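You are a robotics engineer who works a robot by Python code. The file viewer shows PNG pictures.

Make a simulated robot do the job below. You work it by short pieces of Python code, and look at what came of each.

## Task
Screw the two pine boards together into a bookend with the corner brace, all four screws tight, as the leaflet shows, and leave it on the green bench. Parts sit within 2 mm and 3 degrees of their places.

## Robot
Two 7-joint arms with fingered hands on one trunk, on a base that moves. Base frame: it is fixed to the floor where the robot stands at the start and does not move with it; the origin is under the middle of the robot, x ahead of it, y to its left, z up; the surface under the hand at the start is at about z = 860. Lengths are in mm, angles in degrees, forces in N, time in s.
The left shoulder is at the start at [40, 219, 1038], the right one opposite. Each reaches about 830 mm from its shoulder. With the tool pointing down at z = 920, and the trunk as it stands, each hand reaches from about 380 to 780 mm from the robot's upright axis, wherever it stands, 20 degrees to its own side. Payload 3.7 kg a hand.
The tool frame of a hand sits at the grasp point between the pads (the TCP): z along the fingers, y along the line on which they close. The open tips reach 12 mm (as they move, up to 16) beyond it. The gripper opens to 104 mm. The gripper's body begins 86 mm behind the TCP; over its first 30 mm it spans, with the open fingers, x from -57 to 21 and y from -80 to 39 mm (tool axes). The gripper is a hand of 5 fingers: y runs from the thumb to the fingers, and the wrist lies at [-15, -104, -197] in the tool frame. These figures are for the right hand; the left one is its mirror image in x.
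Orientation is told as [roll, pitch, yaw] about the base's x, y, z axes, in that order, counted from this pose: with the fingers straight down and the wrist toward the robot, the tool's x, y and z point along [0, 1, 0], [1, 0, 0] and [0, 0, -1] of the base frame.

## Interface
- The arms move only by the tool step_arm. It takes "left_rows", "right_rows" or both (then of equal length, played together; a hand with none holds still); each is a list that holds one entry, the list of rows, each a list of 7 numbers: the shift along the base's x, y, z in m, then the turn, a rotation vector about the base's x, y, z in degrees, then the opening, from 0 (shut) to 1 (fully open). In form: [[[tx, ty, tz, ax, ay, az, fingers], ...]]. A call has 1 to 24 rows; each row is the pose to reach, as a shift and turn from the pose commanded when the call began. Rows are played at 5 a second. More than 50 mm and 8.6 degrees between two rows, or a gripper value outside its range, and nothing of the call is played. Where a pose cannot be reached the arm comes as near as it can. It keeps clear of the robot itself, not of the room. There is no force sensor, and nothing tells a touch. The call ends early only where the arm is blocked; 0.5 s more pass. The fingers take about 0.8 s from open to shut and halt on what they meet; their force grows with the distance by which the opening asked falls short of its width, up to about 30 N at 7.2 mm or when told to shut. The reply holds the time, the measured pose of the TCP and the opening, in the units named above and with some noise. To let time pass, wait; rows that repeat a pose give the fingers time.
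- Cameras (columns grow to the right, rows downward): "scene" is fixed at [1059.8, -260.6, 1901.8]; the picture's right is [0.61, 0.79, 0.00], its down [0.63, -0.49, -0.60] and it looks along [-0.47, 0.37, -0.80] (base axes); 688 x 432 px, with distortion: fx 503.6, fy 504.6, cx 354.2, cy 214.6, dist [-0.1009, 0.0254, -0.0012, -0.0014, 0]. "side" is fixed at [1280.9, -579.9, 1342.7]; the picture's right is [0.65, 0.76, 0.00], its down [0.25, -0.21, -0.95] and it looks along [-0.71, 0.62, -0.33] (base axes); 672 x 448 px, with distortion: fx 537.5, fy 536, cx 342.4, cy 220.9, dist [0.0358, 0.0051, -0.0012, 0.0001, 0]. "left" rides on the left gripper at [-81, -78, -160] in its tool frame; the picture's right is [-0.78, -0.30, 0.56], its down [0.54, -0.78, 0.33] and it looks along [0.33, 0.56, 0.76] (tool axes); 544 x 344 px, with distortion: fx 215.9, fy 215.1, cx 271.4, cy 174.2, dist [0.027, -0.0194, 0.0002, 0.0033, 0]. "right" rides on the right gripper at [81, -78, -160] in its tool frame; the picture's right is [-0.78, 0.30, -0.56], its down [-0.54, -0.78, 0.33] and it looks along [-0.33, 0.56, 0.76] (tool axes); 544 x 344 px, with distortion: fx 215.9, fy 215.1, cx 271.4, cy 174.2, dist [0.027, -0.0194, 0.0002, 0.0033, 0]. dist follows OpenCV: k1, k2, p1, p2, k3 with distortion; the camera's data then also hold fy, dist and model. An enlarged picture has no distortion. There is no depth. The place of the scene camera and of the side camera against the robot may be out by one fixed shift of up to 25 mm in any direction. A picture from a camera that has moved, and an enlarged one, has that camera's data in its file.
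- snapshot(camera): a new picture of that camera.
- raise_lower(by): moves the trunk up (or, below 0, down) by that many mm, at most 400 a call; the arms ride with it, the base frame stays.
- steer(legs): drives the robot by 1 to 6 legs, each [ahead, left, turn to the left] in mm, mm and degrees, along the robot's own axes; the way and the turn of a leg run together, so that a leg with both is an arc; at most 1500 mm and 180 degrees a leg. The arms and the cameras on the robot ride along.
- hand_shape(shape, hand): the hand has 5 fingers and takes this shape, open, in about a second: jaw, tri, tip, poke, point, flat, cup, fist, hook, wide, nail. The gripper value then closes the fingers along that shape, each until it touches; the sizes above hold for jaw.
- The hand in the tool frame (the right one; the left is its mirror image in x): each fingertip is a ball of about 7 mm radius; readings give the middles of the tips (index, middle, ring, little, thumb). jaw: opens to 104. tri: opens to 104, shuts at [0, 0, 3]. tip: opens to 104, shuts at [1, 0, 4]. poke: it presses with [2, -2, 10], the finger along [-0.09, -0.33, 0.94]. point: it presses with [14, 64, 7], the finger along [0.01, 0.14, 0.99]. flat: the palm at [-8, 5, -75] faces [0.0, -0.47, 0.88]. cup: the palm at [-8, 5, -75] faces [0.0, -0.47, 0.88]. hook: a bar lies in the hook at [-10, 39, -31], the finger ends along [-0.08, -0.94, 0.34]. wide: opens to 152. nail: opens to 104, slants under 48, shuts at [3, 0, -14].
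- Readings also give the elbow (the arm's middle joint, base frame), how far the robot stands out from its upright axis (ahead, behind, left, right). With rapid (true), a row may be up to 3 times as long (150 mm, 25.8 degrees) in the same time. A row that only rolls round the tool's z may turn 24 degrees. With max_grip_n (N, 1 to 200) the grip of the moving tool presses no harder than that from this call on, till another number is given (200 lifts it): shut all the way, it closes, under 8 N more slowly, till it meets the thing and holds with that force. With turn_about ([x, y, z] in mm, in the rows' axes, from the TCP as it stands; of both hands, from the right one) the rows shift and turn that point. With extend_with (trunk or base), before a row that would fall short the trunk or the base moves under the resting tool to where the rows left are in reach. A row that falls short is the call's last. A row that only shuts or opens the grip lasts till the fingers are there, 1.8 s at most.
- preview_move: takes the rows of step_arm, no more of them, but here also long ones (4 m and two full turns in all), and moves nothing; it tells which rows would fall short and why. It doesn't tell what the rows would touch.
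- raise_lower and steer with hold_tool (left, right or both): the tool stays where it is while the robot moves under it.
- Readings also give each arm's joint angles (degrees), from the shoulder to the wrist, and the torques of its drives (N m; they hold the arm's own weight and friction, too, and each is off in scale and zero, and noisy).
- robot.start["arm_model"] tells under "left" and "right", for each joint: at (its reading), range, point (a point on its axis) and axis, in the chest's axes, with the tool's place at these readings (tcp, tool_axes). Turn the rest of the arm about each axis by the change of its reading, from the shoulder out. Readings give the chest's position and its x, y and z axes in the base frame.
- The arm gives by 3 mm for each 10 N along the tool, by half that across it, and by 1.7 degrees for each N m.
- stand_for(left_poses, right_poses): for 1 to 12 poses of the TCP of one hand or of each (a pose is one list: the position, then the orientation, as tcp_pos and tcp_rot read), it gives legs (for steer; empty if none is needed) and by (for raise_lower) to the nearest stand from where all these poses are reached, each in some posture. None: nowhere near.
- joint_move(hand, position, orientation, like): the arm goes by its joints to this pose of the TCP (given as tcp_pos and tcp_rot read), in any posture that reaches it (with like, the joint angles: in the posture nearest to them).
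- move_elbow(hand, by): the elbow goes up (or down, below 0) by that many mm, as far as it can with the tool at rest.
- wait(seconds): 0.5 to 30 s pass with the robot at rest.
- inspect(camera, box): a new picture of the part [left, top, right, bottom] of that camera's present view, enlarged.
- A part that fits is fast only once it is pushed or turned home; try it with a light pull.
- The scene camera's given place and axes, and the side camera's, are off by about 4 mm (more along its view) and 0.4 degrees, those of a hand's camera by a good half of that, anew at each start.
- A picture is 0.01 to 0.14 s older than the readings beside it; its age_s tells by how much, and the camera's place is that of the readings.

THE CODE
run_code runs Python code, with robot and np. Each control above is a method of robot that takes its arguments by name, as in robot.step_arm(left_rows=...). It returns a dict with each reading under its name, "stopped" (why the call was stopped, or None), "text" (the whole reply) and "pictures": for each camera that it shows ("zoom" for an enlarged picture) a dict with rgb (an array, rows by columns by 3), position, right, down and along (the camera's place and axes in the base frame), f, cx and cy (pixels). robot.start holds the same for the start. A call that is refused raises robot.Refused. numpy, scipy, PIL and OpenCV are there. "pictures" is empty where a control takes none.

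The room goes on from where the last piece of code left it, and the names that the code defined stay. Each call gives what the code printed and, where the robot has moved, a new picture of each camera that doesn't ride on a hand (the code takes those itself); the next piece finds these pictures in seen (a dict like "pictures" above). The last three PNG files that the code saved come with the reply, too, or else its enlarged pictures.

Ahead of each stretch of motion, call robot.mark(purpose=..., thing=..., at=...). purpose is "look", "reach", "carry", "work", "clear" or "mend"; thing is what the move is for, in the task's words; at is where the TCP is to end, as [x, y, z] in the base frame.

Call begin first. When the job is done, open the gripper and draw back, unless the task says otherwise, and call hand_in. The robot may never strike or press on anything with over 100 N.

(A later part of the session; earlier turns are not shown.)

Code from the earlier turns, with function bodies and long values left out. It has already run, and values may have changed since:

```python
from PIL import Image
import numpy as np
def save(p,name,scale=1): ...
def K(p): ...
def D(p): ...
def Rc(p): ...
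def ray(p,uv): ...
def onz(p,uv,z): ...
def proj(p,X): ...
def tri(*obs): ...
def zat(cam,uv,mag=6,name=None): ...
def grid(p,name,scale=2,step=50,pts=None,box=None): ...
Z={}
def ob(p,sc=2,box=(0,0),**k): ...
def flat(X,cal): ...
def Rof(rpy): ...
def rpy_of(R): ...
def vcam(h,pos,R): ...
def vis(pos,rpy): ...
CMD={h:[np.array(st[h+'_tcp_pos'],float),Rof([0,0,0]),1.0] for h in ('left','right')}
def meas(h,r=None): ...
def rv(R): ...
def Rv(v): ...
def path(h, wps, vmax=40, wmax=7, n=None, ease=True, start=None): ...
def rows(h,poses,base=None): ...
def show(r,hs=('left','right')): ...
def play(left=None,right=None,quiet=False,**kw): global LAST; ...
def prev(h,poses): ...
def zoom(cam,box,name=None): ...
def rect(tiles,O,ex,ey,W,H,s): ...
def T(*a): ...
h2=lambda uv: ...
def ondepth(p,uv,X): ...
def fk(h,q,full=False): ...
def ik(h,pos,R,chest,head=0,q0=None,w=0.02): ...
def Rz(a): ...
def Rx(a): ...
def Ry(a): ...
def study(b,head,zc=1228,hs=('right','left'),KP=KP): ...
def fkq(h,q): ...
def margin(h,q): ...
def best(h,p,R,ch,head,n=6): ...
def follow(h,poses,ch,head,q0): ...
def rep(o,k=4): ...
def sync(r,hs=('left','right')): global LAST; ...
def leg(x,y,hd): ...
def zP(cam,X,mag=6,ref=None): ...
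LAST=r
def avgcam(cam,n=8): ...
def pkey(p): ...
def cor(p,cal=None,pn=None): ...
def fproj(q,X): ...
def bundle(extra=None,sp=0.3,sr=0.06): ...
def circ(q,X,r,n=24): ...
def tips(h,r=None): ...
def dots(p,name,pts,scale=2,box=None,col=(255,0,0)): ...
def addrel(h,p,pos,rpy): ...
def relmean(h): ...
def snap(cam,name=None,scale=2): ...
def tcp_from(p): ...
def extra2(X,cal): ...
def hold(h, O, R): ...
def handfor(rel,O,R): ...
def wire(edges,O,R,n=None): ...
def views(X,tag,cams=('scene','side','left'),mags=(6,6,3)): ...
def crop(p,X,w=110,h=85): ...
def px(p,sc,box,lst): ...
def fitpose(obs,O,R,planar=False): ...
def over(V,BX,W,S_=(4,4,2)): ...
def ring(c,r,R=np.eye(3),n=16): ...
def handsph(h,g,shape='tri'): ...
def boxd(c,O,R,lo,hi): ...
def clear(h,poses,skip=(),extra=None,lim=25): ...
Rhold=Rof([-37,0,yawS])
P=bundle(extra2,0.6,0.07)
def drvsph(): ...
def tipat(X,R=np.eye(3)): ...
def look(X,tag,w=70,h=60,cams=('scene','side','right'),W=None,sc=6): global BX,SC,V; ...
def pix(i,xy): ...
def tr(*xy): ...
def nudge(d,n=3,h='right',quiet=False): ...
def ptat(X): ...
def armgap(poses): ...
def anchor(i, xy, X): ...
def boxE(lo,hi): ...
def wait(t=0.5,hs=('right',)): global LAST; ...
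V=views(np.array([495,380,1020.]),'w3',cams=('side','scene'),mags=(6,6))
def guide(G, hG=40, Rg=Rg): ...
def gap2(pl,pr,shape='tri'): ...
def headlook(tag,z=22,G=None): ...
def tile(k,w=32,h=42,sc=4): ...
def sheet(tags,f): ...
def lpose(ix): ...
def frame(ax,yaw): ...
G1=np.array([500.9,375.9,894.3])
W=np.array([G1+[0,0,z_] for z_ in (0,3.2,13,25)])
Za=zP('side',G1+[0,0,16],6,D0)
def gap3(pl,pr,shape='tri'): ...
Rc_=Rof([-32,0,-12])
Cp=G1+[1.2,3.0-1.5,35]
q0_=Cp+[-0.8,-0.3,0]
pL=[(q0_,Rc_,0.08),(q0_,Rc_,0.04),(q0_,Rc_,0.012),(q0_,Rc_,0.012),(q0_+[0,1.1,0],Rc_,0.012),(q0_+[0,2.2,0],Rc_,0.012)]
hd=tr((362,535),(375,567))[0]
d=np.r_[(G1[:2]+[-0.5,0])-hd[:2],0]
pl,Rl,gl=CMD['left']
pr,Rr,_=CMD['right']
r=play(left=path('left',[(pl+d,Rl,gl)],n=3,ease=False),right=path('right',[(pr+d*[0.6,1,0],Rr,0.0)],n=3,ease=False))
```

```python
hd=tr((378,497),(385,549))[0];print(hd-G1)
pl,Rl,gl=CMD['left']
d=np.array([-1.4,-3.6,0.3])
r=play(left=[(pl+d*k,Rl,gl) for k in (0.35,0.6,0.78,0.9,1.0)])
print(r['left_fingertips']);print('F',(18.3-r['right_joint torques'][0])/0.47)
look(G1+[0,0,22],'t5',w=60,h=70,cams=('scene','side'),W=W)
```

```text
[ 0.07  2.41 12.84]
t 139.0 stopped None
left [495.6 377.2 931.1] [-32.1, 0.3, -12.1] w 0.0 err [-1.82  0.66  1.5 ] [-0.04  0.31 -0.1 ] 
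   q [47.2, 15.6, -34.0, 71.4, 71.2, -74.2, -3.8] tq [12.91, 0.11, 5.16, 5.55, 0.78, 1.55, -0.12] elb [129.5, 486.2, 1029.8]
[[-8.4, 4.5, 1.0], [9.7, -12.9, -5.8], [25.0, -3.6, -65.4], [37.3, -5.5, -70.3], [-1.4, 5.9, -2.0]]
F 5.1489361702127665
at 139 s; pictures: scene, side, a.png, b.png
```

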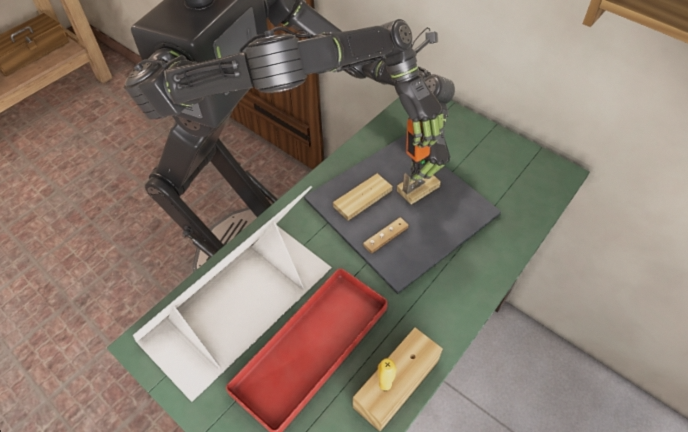

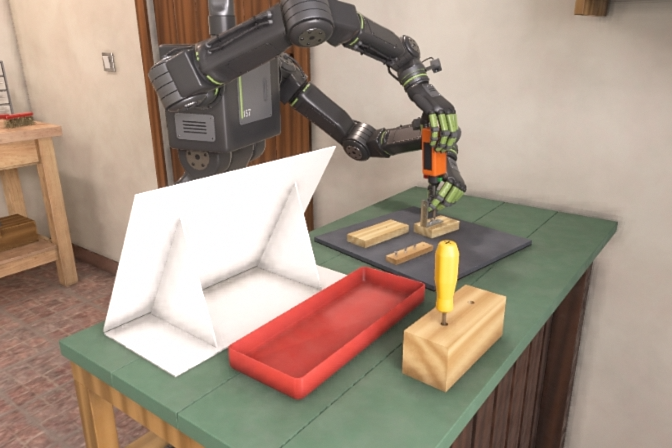

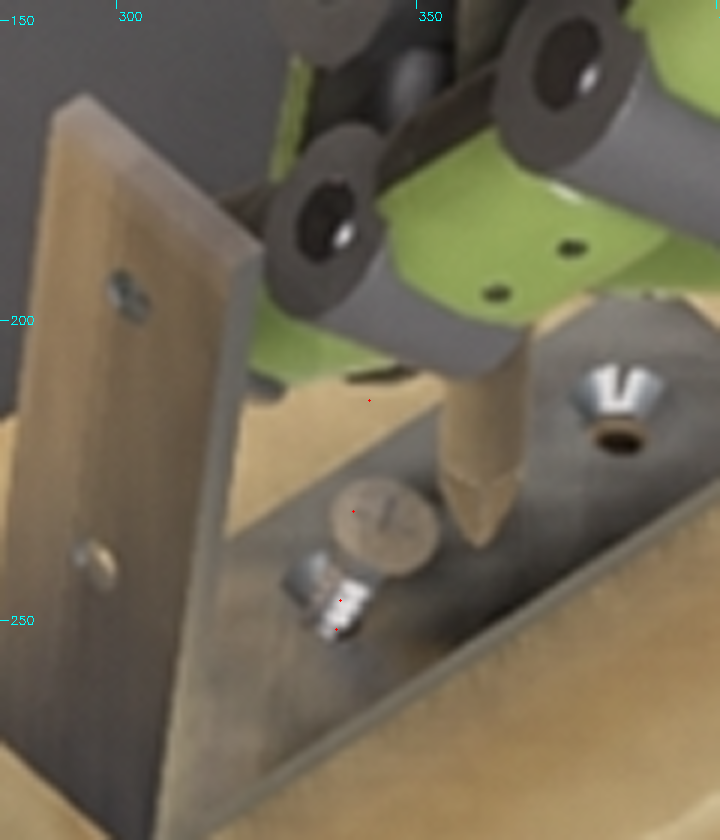

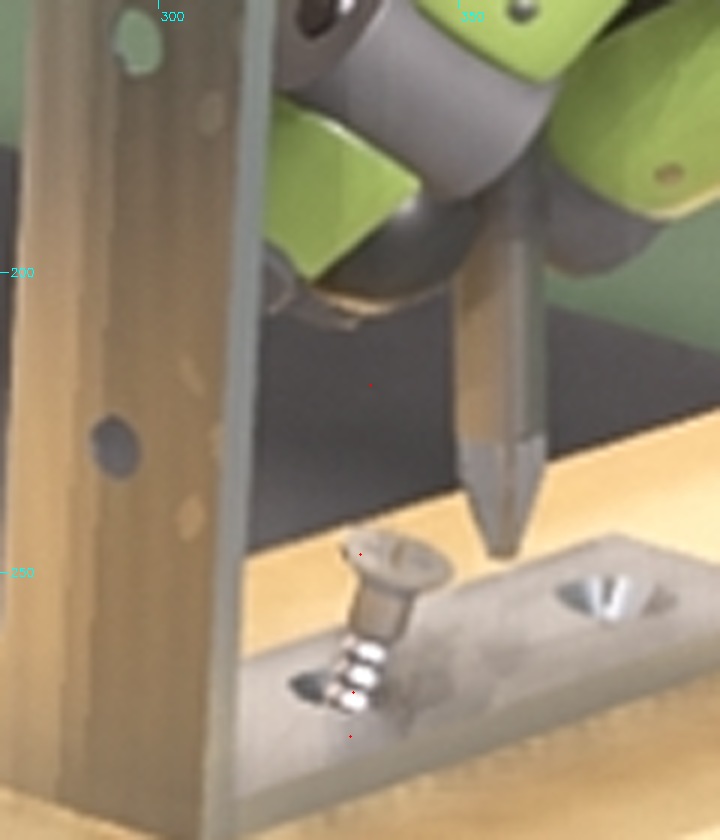

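```python
def back(tag,X,pts,z,w=60,h=70,sc=6):
    v=Z[tag];b=crop(v,X,w,h);return np.array([onz(cor(v),((x+.5)/sc-.5+b[0],(y+.5)/sc-.5+b[1]),z) for x,y in pts])
def ang(a,b): return round(float(np.degrees(np.arctan2(b[1]-a[1],b[0]-a[0]))%90),1), round(float(np.linalg.norm(b-a)),1)
Gold=np.array([501.65,375.25,894.3])
c=back('s7left',Gold+[0,0,16],[(210,478),(392,577),(345,465),(247,580)],907.3);print('cross s7',ang(c[0],c[1]),ang(c[2],c[3]))
c=back('s7left',Gold+[0,0,16],[(225,285),(485,345),(375,370)],915.3);print('blades s7',ang(c[0],c[1]),ang((c[0]+c[1])/2,c[2]))
c=back('t1left',G1+[0,0,16],[(310,430),(478,540)],907.0);print('cross t1',ang(c[0],c[1]))
c=back('t1left',G1+[0,0,16],[(342,325),(594,397),(478,415)],913.3);print('blades t1',ang(c[0],c[1]),ang((c[0]+c[1])/2,c[2]))
def sh(keys,X,f,w=30,h=36,sc=5):
    Image.fromarray(np.hstack([np.array(Image.fromarray(Z[k]['rgb']).crop(crop(Z[k],X,w,h)).resize((2*w*sc,2*h*sc),Image.BICUBIC)) for k in keys])).save(f)
sh(['p1side','p2side','p3side','p4side'],P['s1']+[0,0,4],'a.png')
sh(['q6left','q8left','q12left','q13left','q14left'],Gold+[0,0,14],'b.png',w=50,h=60,sc=3)
sh(['q16left','q17left','q18left','q9left','q10left'],Gold+[0,0,14],'c.png',w=50,h=60,sc=3)
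```

```text
cross s7 (35.9, 4.8) (29.8, 4.5)
blades s7 (56.1, 6.0) (77.9, 1.6)
cross t1 (29.5, 4.8)
blades t1 (52.2, 6.0) (69.1, 1.6)
at 139 s; pictures: a.png, b.png, c.png
```

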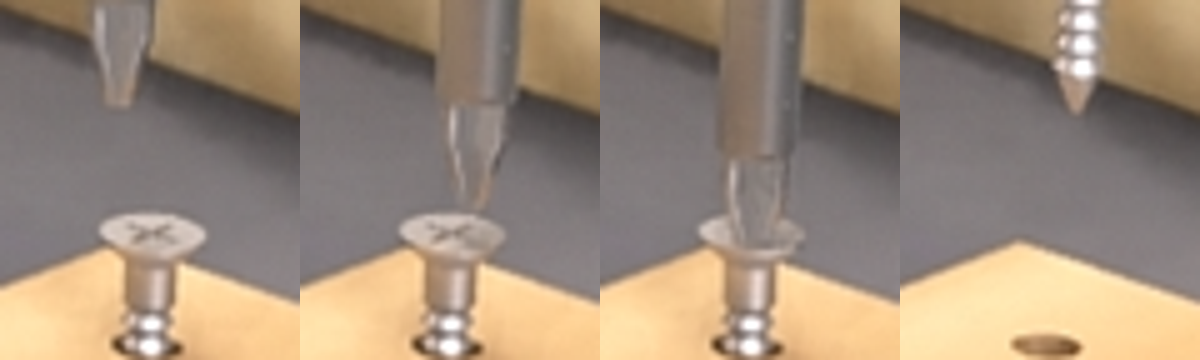

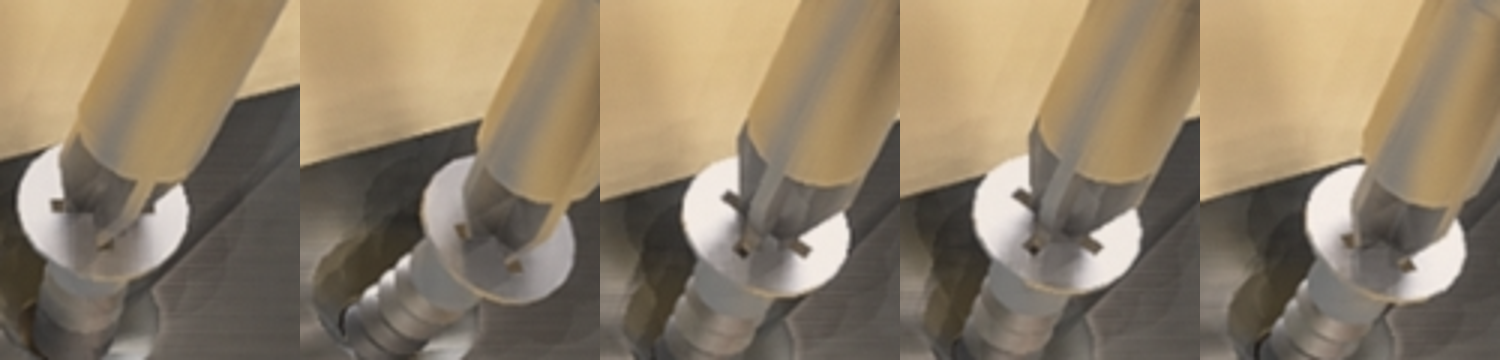

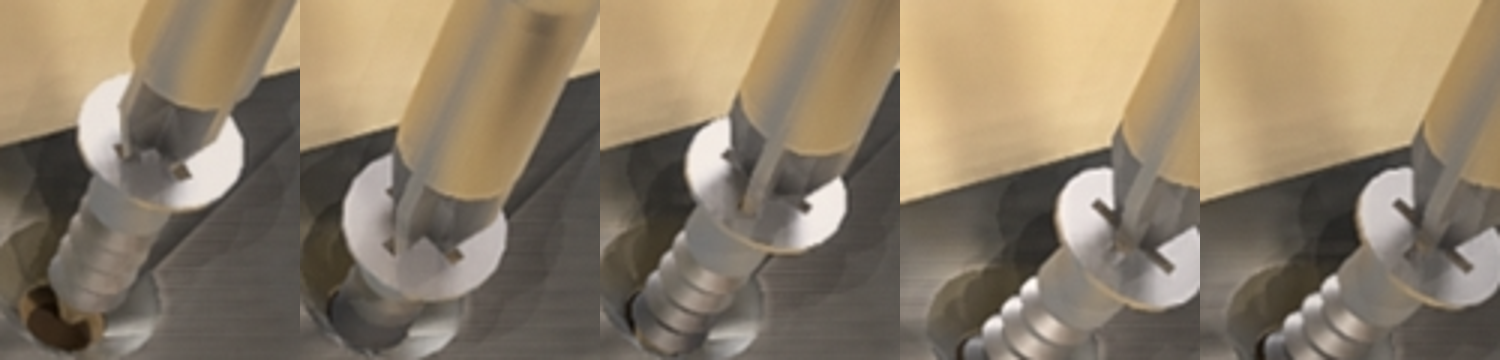

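```python
Z['Za']=Za
sh(['s8side','Za','s9side','t1side'],G1+[0,0,17],'a.png',w=22,h=40,sc=9)
sh(['q6side','q7side','q8side','q14side','q17side','q18side'],Gold+[0,0,17],'b.png',w=18,h=40,sc=7)
```

```text
at 139 s; pictures: a.png, b.png
```

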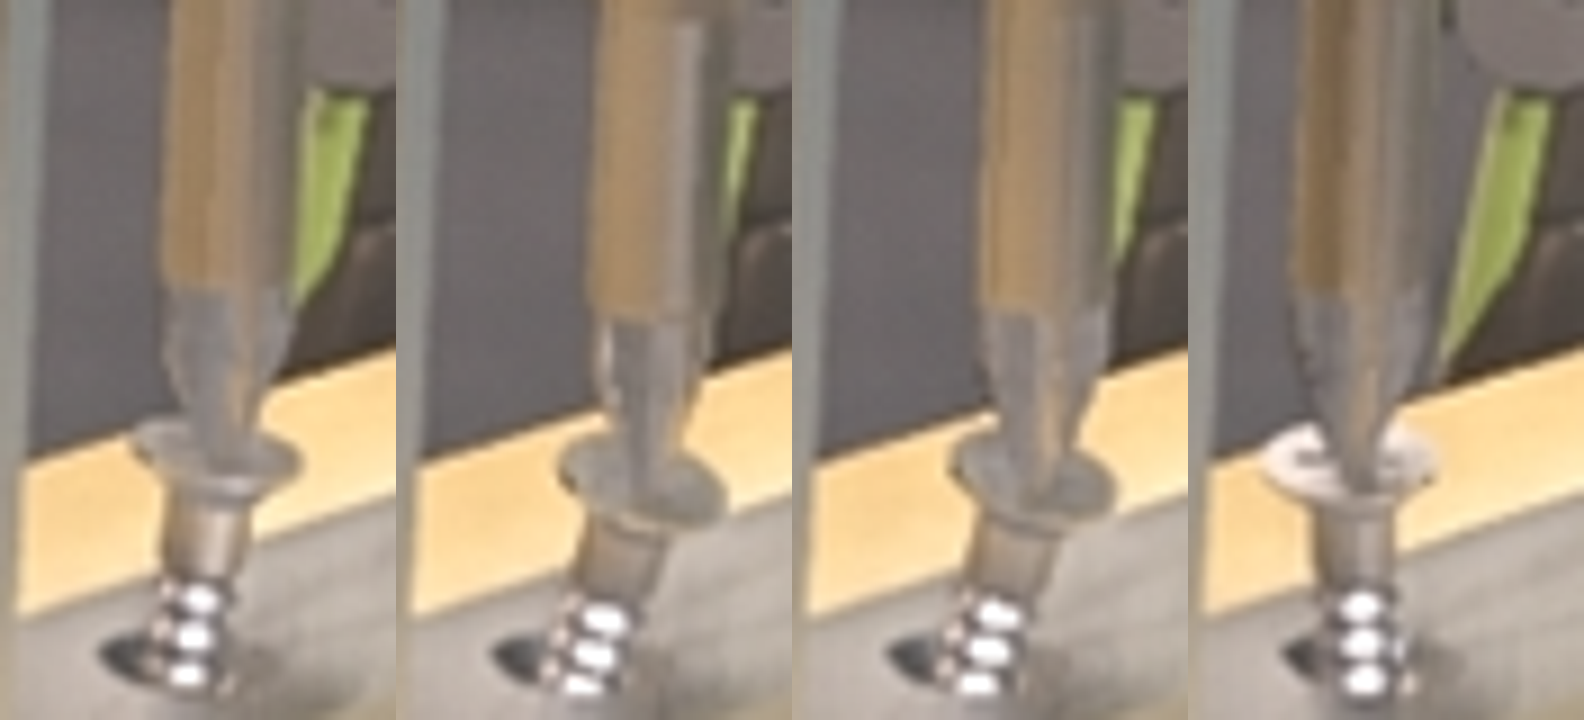

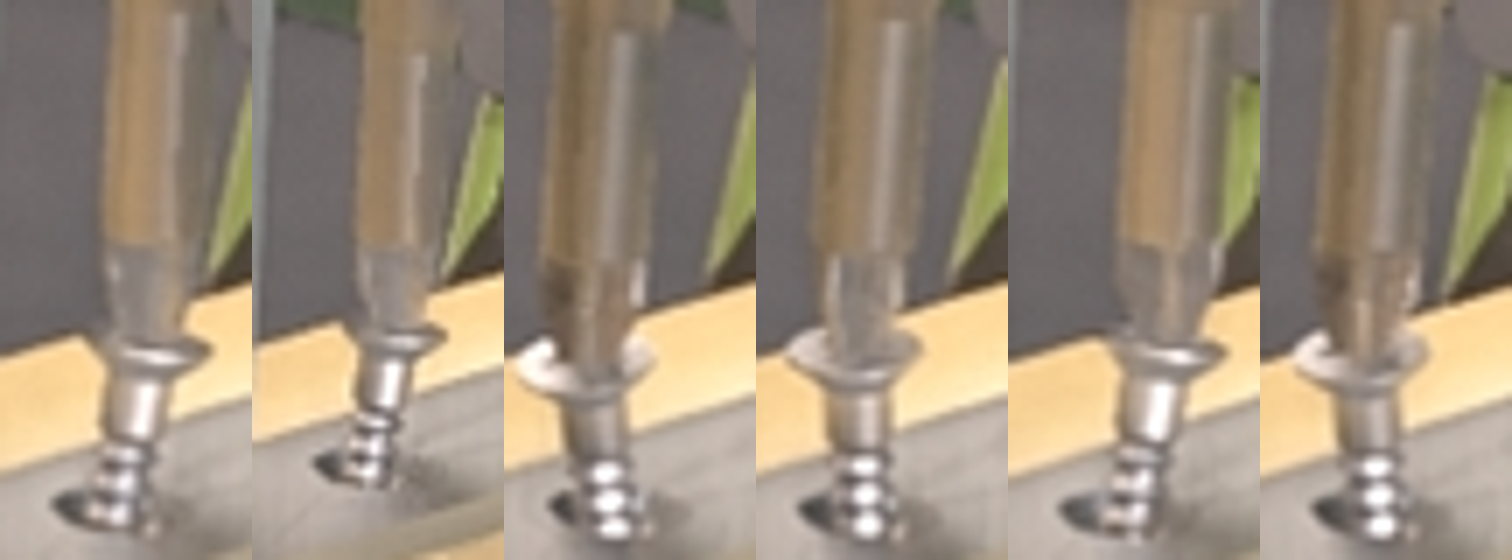

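```python
print(tr((385,526),(398,561))[0]-G1,tr((480,545),(503,556))[0]-G1)
look(G1+[5,5,50],'t6',w=150,h=120,cams=('scene','side','left'),W=tips('left')[[0,1,4]],sc=3)
s=snap('left');Image.fromarray(s['rgb']).resize((1088,688),Image.BICUBIC).save('c.png')
print(LAST['right_tcp_pos'],LAST['right_tcp_rot'],LAST['right_joint torques'],CMD['right'][0],rpy_of(CMD['right'][1]))
```

```text
[ 2.45  0.92 12.94] [ 8.61  4.29 14.14]
[502.3, 380.8, 1084.0] [-1.0, 0.4, 0.7] [15.88, 1.6, 4.07, -1.87, -0.02, 0.25, -0.09] [ 501.48  380.25 1080.52] [-1.27  1.1   0.58]
at 139 s; pictures: a.png, b.png, c.png
```

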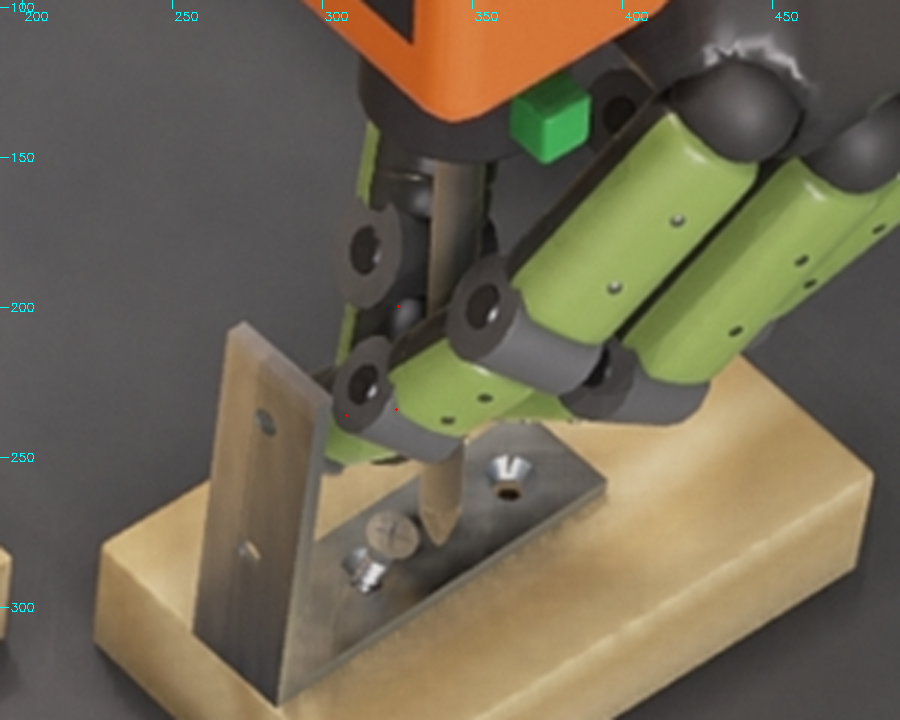

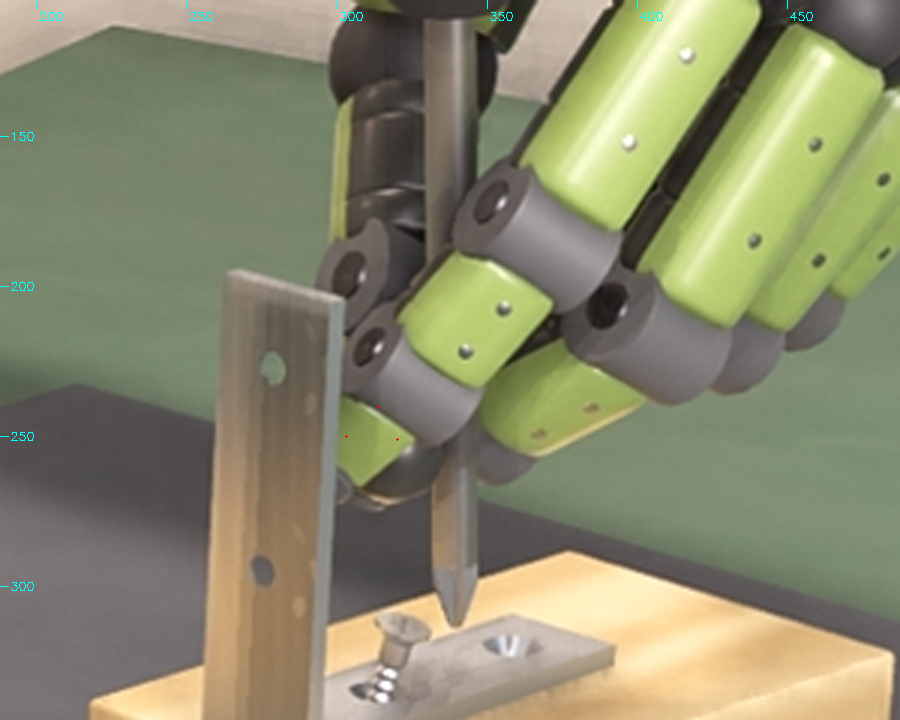

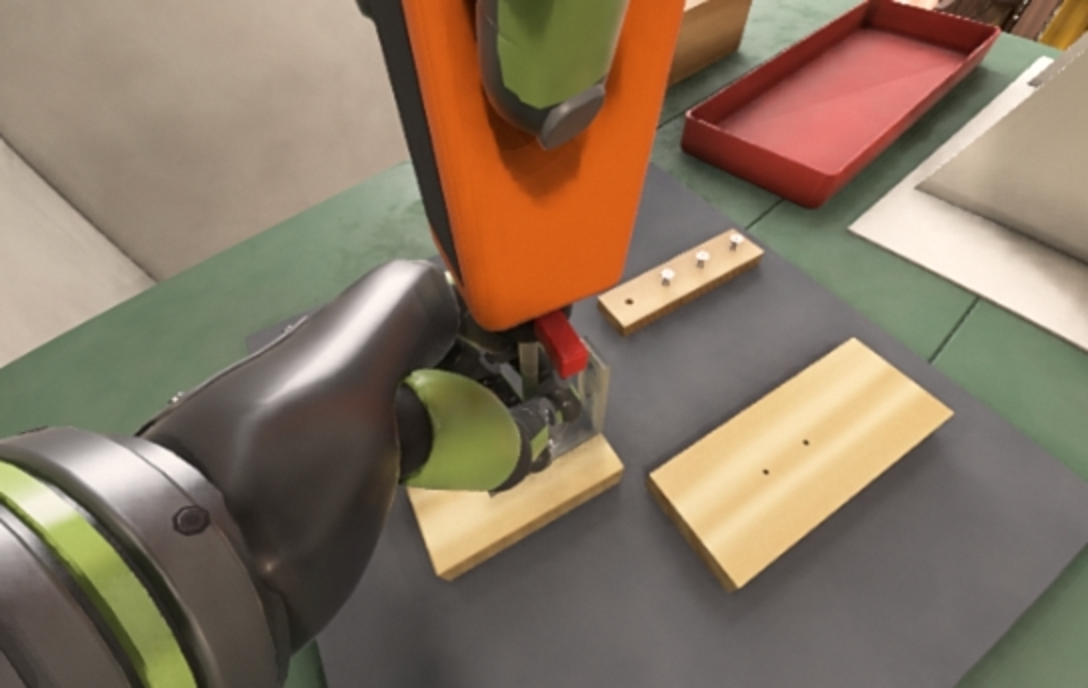

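```python
pl,Rl,gl=CMD['left'];pr,Rr,_=CMD['right']
HL3=np.array([502.9,434.5,889.5])
pL=[(pl+[0,0,1],Rl,0.1),(pl+[1,1,2],Rl,0.25),(pl+[3,3,2],Rl,0.42)]
pL+=path('left',[(pl+[6,22,0],Rof([-34,0,-8]),0.6),(HL3+[0,0,24],Rof([-37,0,-1.3]),0.7),(HL3,Rhold,0.7)],vmax=25,wmax=5,start=pL[-1])
pL+=[(HL3,Rhold,g) for g in (0.6,0.55,0.5,0.45)]
pR=[(pr+[0,0,2.5],Rr,0.0),(pr+[0,0,5],Rr,0.0),(pr+[0,0,7],Rr,0.0)]
clear('left',pL[2:]);print(len(pL))
robot.mark(purpose='mend',thing='free the shaft and hold the short board again',at=[float(x) for x in HL3])
play(left=pL,right=pR)
look(G1+[2,2,18],'t7',w=60,h=70,cams=('scene','side','left'),W=W)
```

```text
clearance left {'short': (-5.8, 9, [-8.0, 30.400000000000002, 4.0]), 'brace': (13.5, 0, [-8.0, 28.84, 4.0]), 'mat': (-0.4, 9, [9.0, 30.400000000000002, 4.0]), 'table': (7.4, 9, [9.0, 30.400000000000002, 4.0])}
12
t 143.4 stopped None
left [502.4 435.1 890.7] [-37.3, -0.2, -1.2] w 51.6 err [-0.5  0.6  1.2] [-0.3  -0.19  0.14] 
   q [44.1, 17.1, -28.6, 62.3, 73.2, -67.8, -7.3] tq [11.34, 0.3, 3.17, 4.57, 0.57, 0.58, -0.2] elb [113.8, 487.5, 1020.0]
right [ 499.4  379.1 1089.4] [-1.0, 1.1, 0.6] w 31.2 err [-2.08 -1.15  1.88] [0.27 0.   0.01] 
   q [116.2, -0.4, -114.3, 77.5, -94.2, 81.5, -76.7] tq [18.06, 2.71, 4.84, -3.63, -1.01, 0.31, -0.04] elb [411.3, 76.8, 1358.2]
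at 143 s; pictures: scene, side, a.png, b.png, c.png
```

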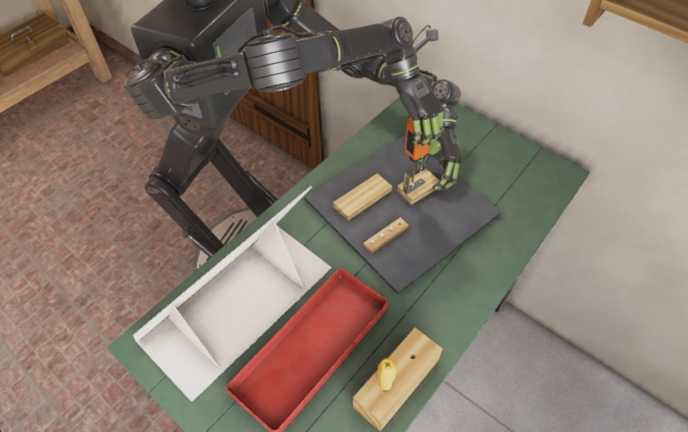

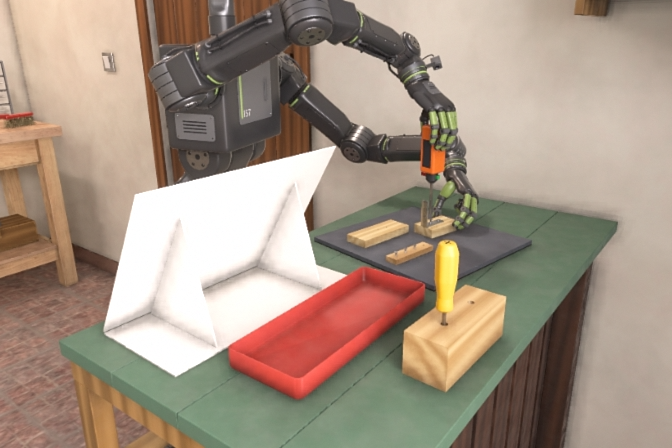

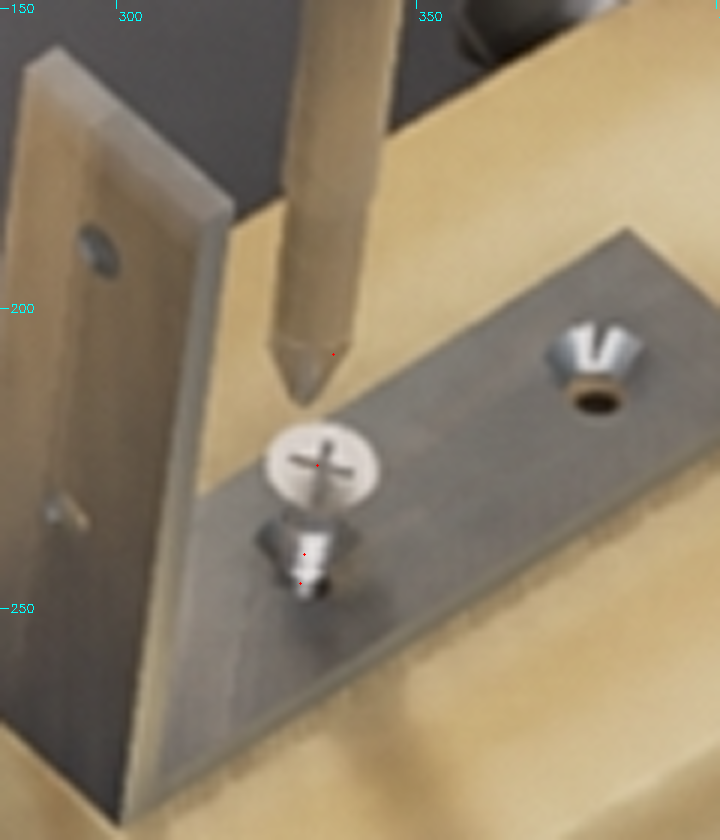

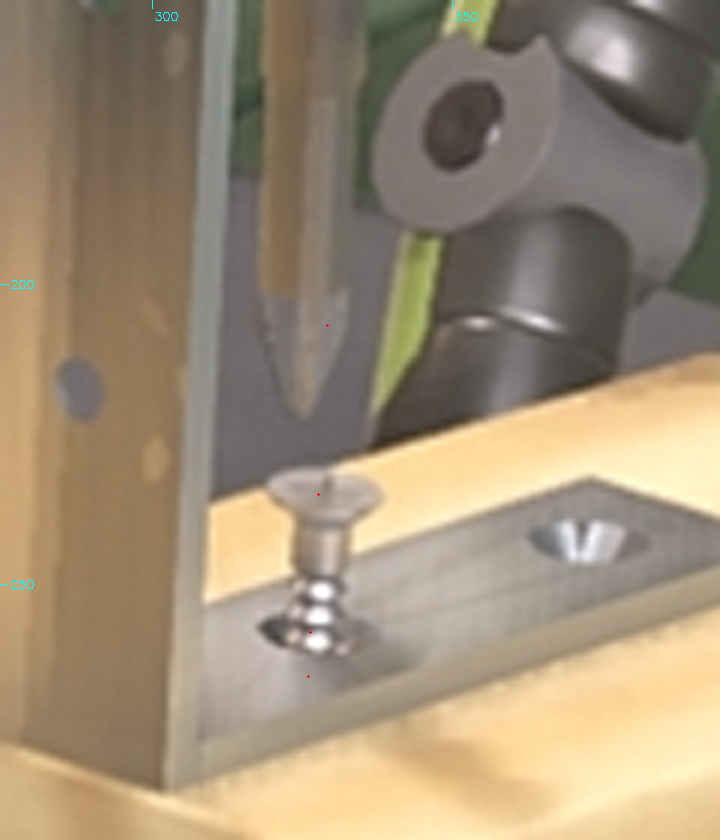

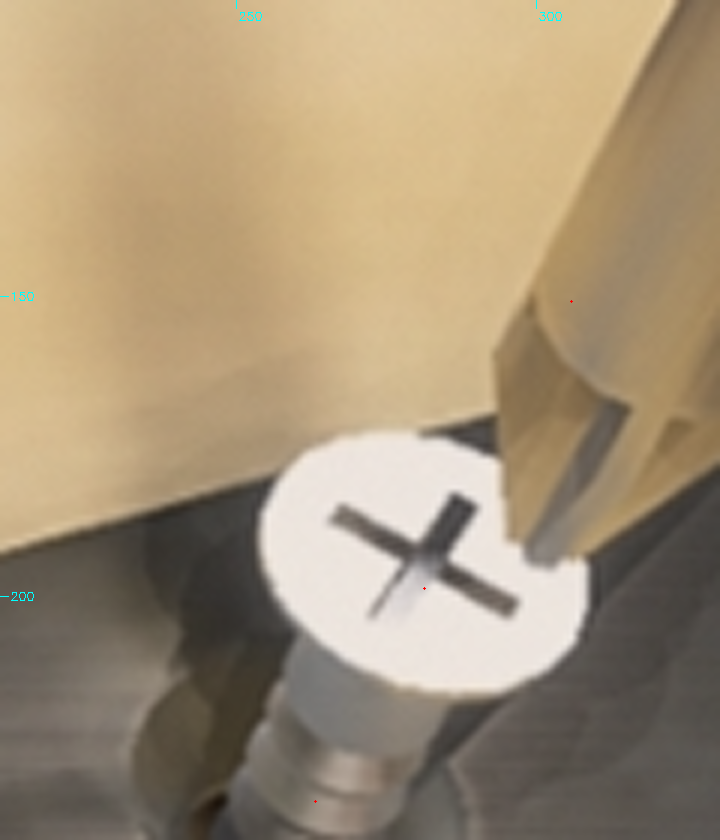

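```python
head=tr((322,465),(326,490),(425,562));tip=tr((304,404),(304,417),(543,555));print(head,tip,tip[0]-head[0])
print('2cam',tr((322,465),(326,490))[0],tr((304,404),(304,417))[0])
print('G2',onz(cor(V[0]),pix(0,(597,402)),894.3))
X=G1+[2,2,18]
c=back('t7left',X,[(336,513),(515,607),(463,497),(373,615)],907.3);print('cross',ang(c[0],c[1]),ang(c[2],c[3]))
look(tip[0]+[0,0,3],'t8',w=60,h=60,cams=('left',))
```

```text
(array([501.42, 375.86, 907.75]), [0.0, 0.2, 0.1]) (array([498.83, 375.88, 912.17]), [0.1, 0.4, 0.4]) [-2.59  0.02  4.41]
2cam [501.46 375.91 907.74] [499.21 375.77 912.39]
G2 [501.37 404.28 894.3 ]
cross (37.1, 4.7) (32.2, 4.5)
at 143 s; pictures: a.png
```

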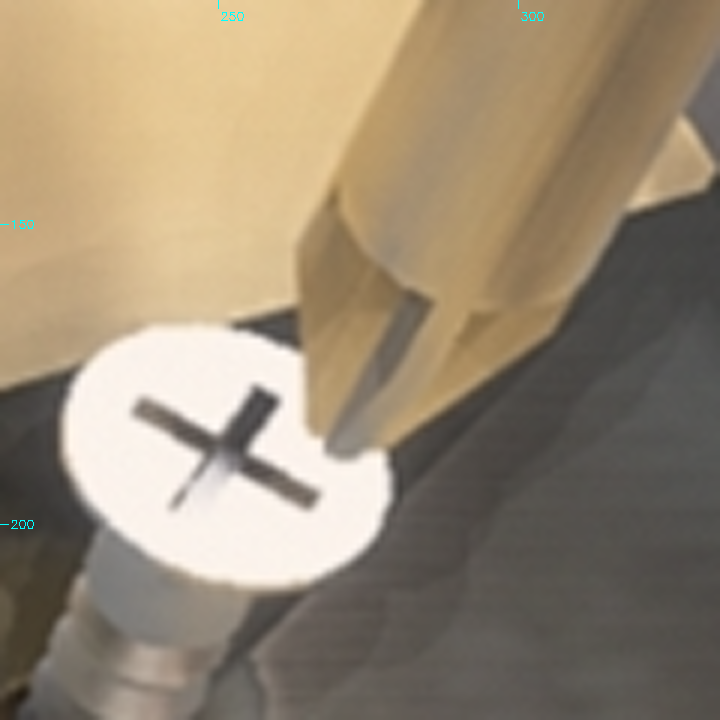

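```python
def cylhit(q,uv,C,r):
    o,dv=ray(q,uv);a=dv[:2]@dv[:2];b=2*dv[:2]@(o[:2]-C[:2]);c_=(o[:2]-C[:2])@(o[:2]-C[:2])-r*r
    t=(-b-np.sqrt(b*b-4*a*c_))/(2*a);X=o+t*dv;return round(float(np.degrees(np.arctan2(X[1]-C[1],X[0]-C[0]))%90),1),round(float(X[2]-C[2]),1)
T_=tip[0]
q,e=anchor(0,(352,440),T_);print(e)
print(proj(q,T_+[0,0,8]),pix(0,(482,235)))
for xy,r_ in (((450,305),3.0),((433,352),3.0)): print(cylhit(q,pix(0,xy),T_,r_))
for yaw in (-20,):
    relD=hold('right',T_,np.eye(3))
    p1,R1_=tipat(head[0]+[0,0,1.2],Rz(yaw));print(p1,rpy_of(R1_));prev('right',path('right',[(p1,R1_,0.0)]))
    print(gap3(tuple(CMD['left']),(p1+[0,0,-14],R1_,0)))
```

```text
[3.97 0.46]
[[289.34 153.48]] (293.9166666666667, 151.75)
(48.9, 9.6)
(51.8, 7.8)
[ 505.41  379.06 1084.3 ] [ -1.27   1.1  -19.42]
every row is in reach
right fingertips at the last pose, as now bent (base frame): [[530.0, 375.0, 1081.0], [526.0, 361.0, 1082.0], [519.0, 344.0, 1086.0], [512.0, 331.0, 1098.0], [481.0, 387.0, 1083.0]]
[(57.8, 7, 1), (63.6, 7, 0), (64.8, 7, 2), (67.7, 7, 3)]
at 143 s; pictures: scene, side
```

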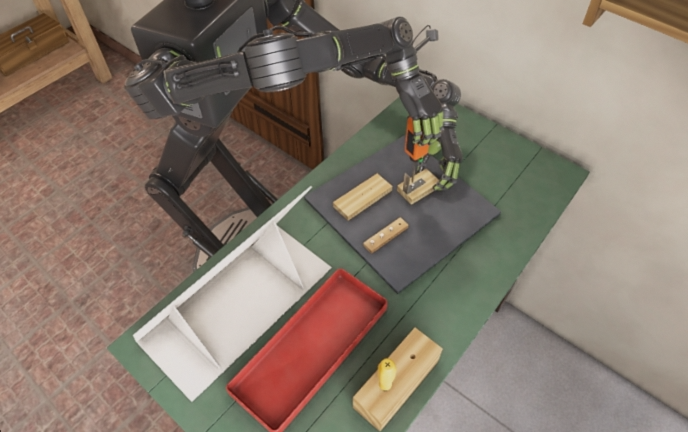

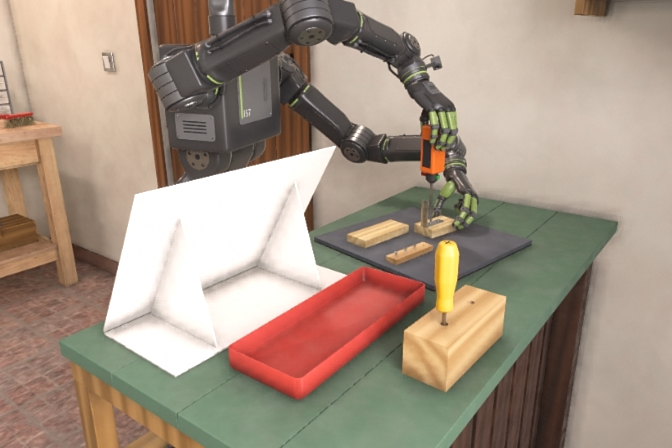

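```python
G1=np.array([501.35,375.95,894.3]);G2=np.array([501.5,404.0,894.3])
W=np.array([G1+[0,0,z_] for z_ in (0,3.2,13.4,25)])
p1,R1_=tipat(head[0]+[0,0,1.0],Rz(-17))
robot.mark(purpose='reach',thing='seat the bit in the first screw',at=[float(x) for x in p1])
pr,Rr,_=CMD['right']
pR=path('right',[(p1+[0,0,2.5],R1_,0.0)],n=4)+[(p1,R1_,0.0)]
play(right=pR)
look(G1+[0,0,16],'u1',w=60,h=70,cams=('scene','side','left'),W=W)
```

```text
t 144.9 stopped None
right [ 504.3  380.5 1086.3] [-1.3, 1.2, -16.3] w 31.2 err [-0.94  1.24  2.2 ] [-0.    0.11  0.12] 
   q [108.0, -3.6, -104.9, 67.6, -99.9, 97.5, -68.1] tq [19.19, 2.13, 4.69, -2.28, -0.96, 0.38, -0.04] elb [413.3, 102.2, 1318.0]
at 145 s; pictures: scene, side, a.png, b.png, c.png
```

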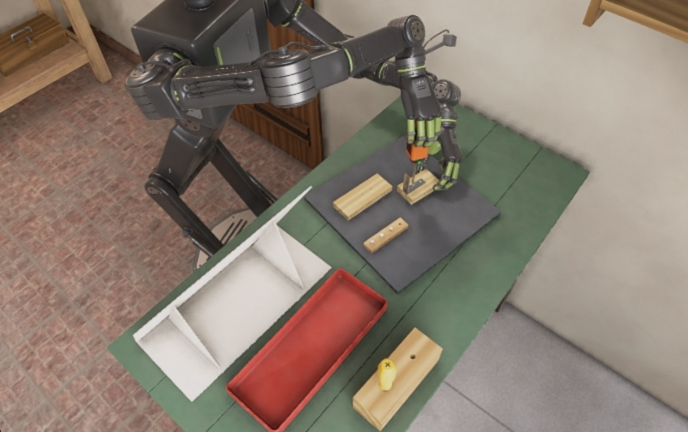

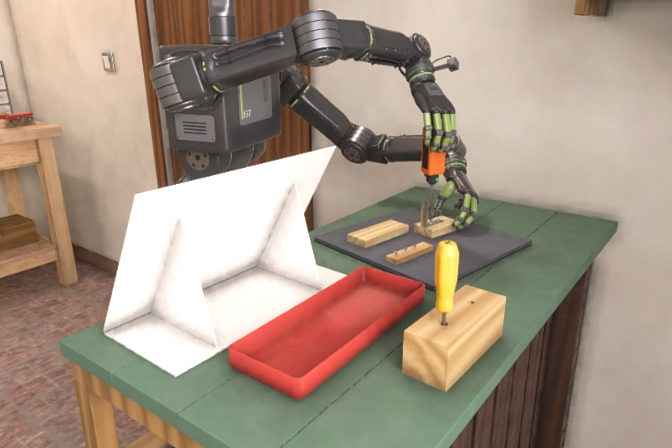

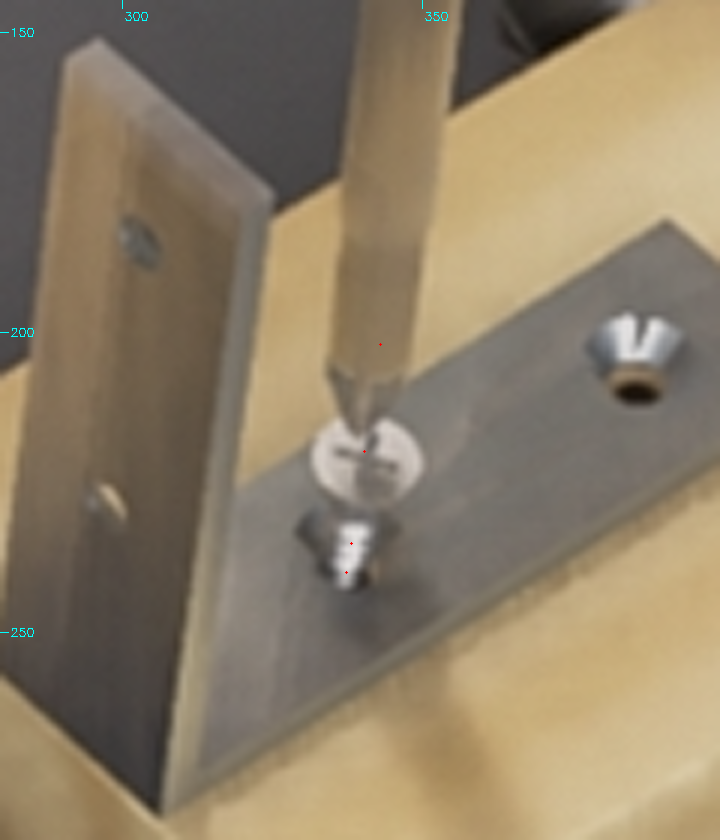

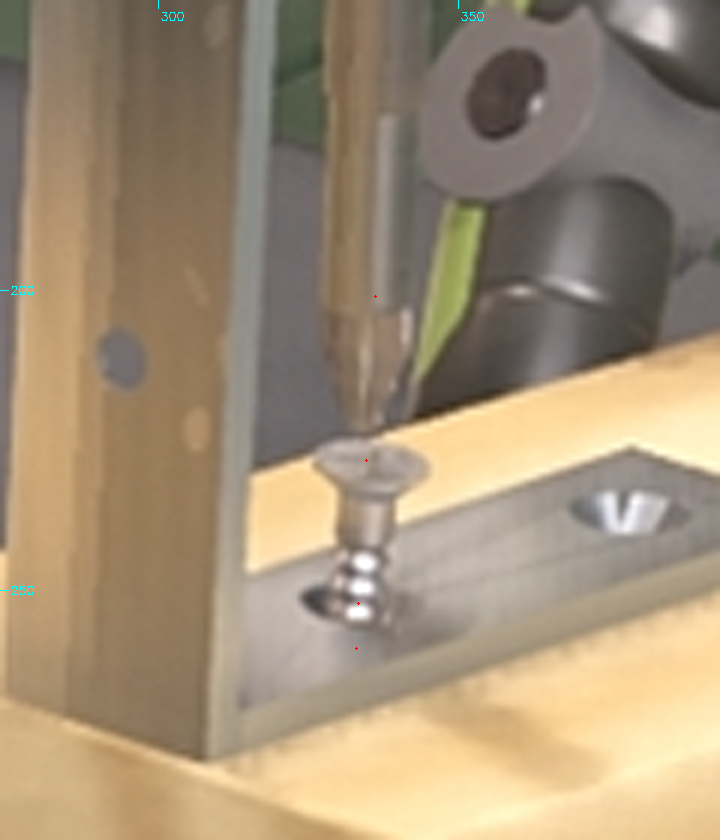

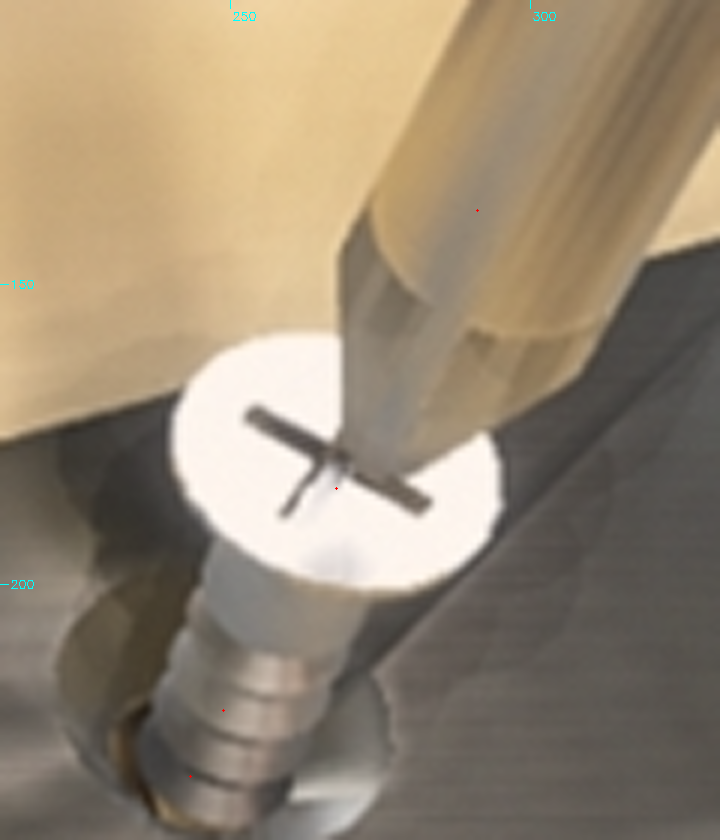

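```python
head=tr((367,460),(372,464),(337,460));tip=tr((359,432),(364,427),(372,458));d=head[0]-tip[0];print(head,tip,d)
p,R,g=CMD['right']
dd=np.r_[d[:2],0]
r=play(right=[(p+dd+[0,0,dz],R,0.0) for dz in (-0.5,d[2]-0.6,d[2]-2.3)])
print('F',(19.0-r['right_joint torques'][0])/0.47)
look(G1+[0,0,16],'u2',w=60,h=70,cams=('scene','side','left'),W=W)
```

```text
(array([502.11, 375.55, 907.69]), [0.0, 0.1, 0.1]) (array([500.93, 375.81, 909.74]), [0.2, 0.3, 0.1]) [ 1.18 -0.26 -2.05]
t 145.9 stopped None
right [ 505.   379.3 1081.9] [-1.1, 1.2, -16.3] w 32.5 err [-1.42  0.29  2.15] [0.19 0.05 0.11] 
   q [104.2, -2.8, -100.3, 67.8, -105.5, 100.4, -68.6] tq [18.15, 1.83, 4.57, -1.65, -0.75, 0.32, -0.07] elb [418.0, 100.4, 1299.2]
F 1.8085106382978755
at 146 s; pictures: scene, side, a.png, b.png, c.png
```

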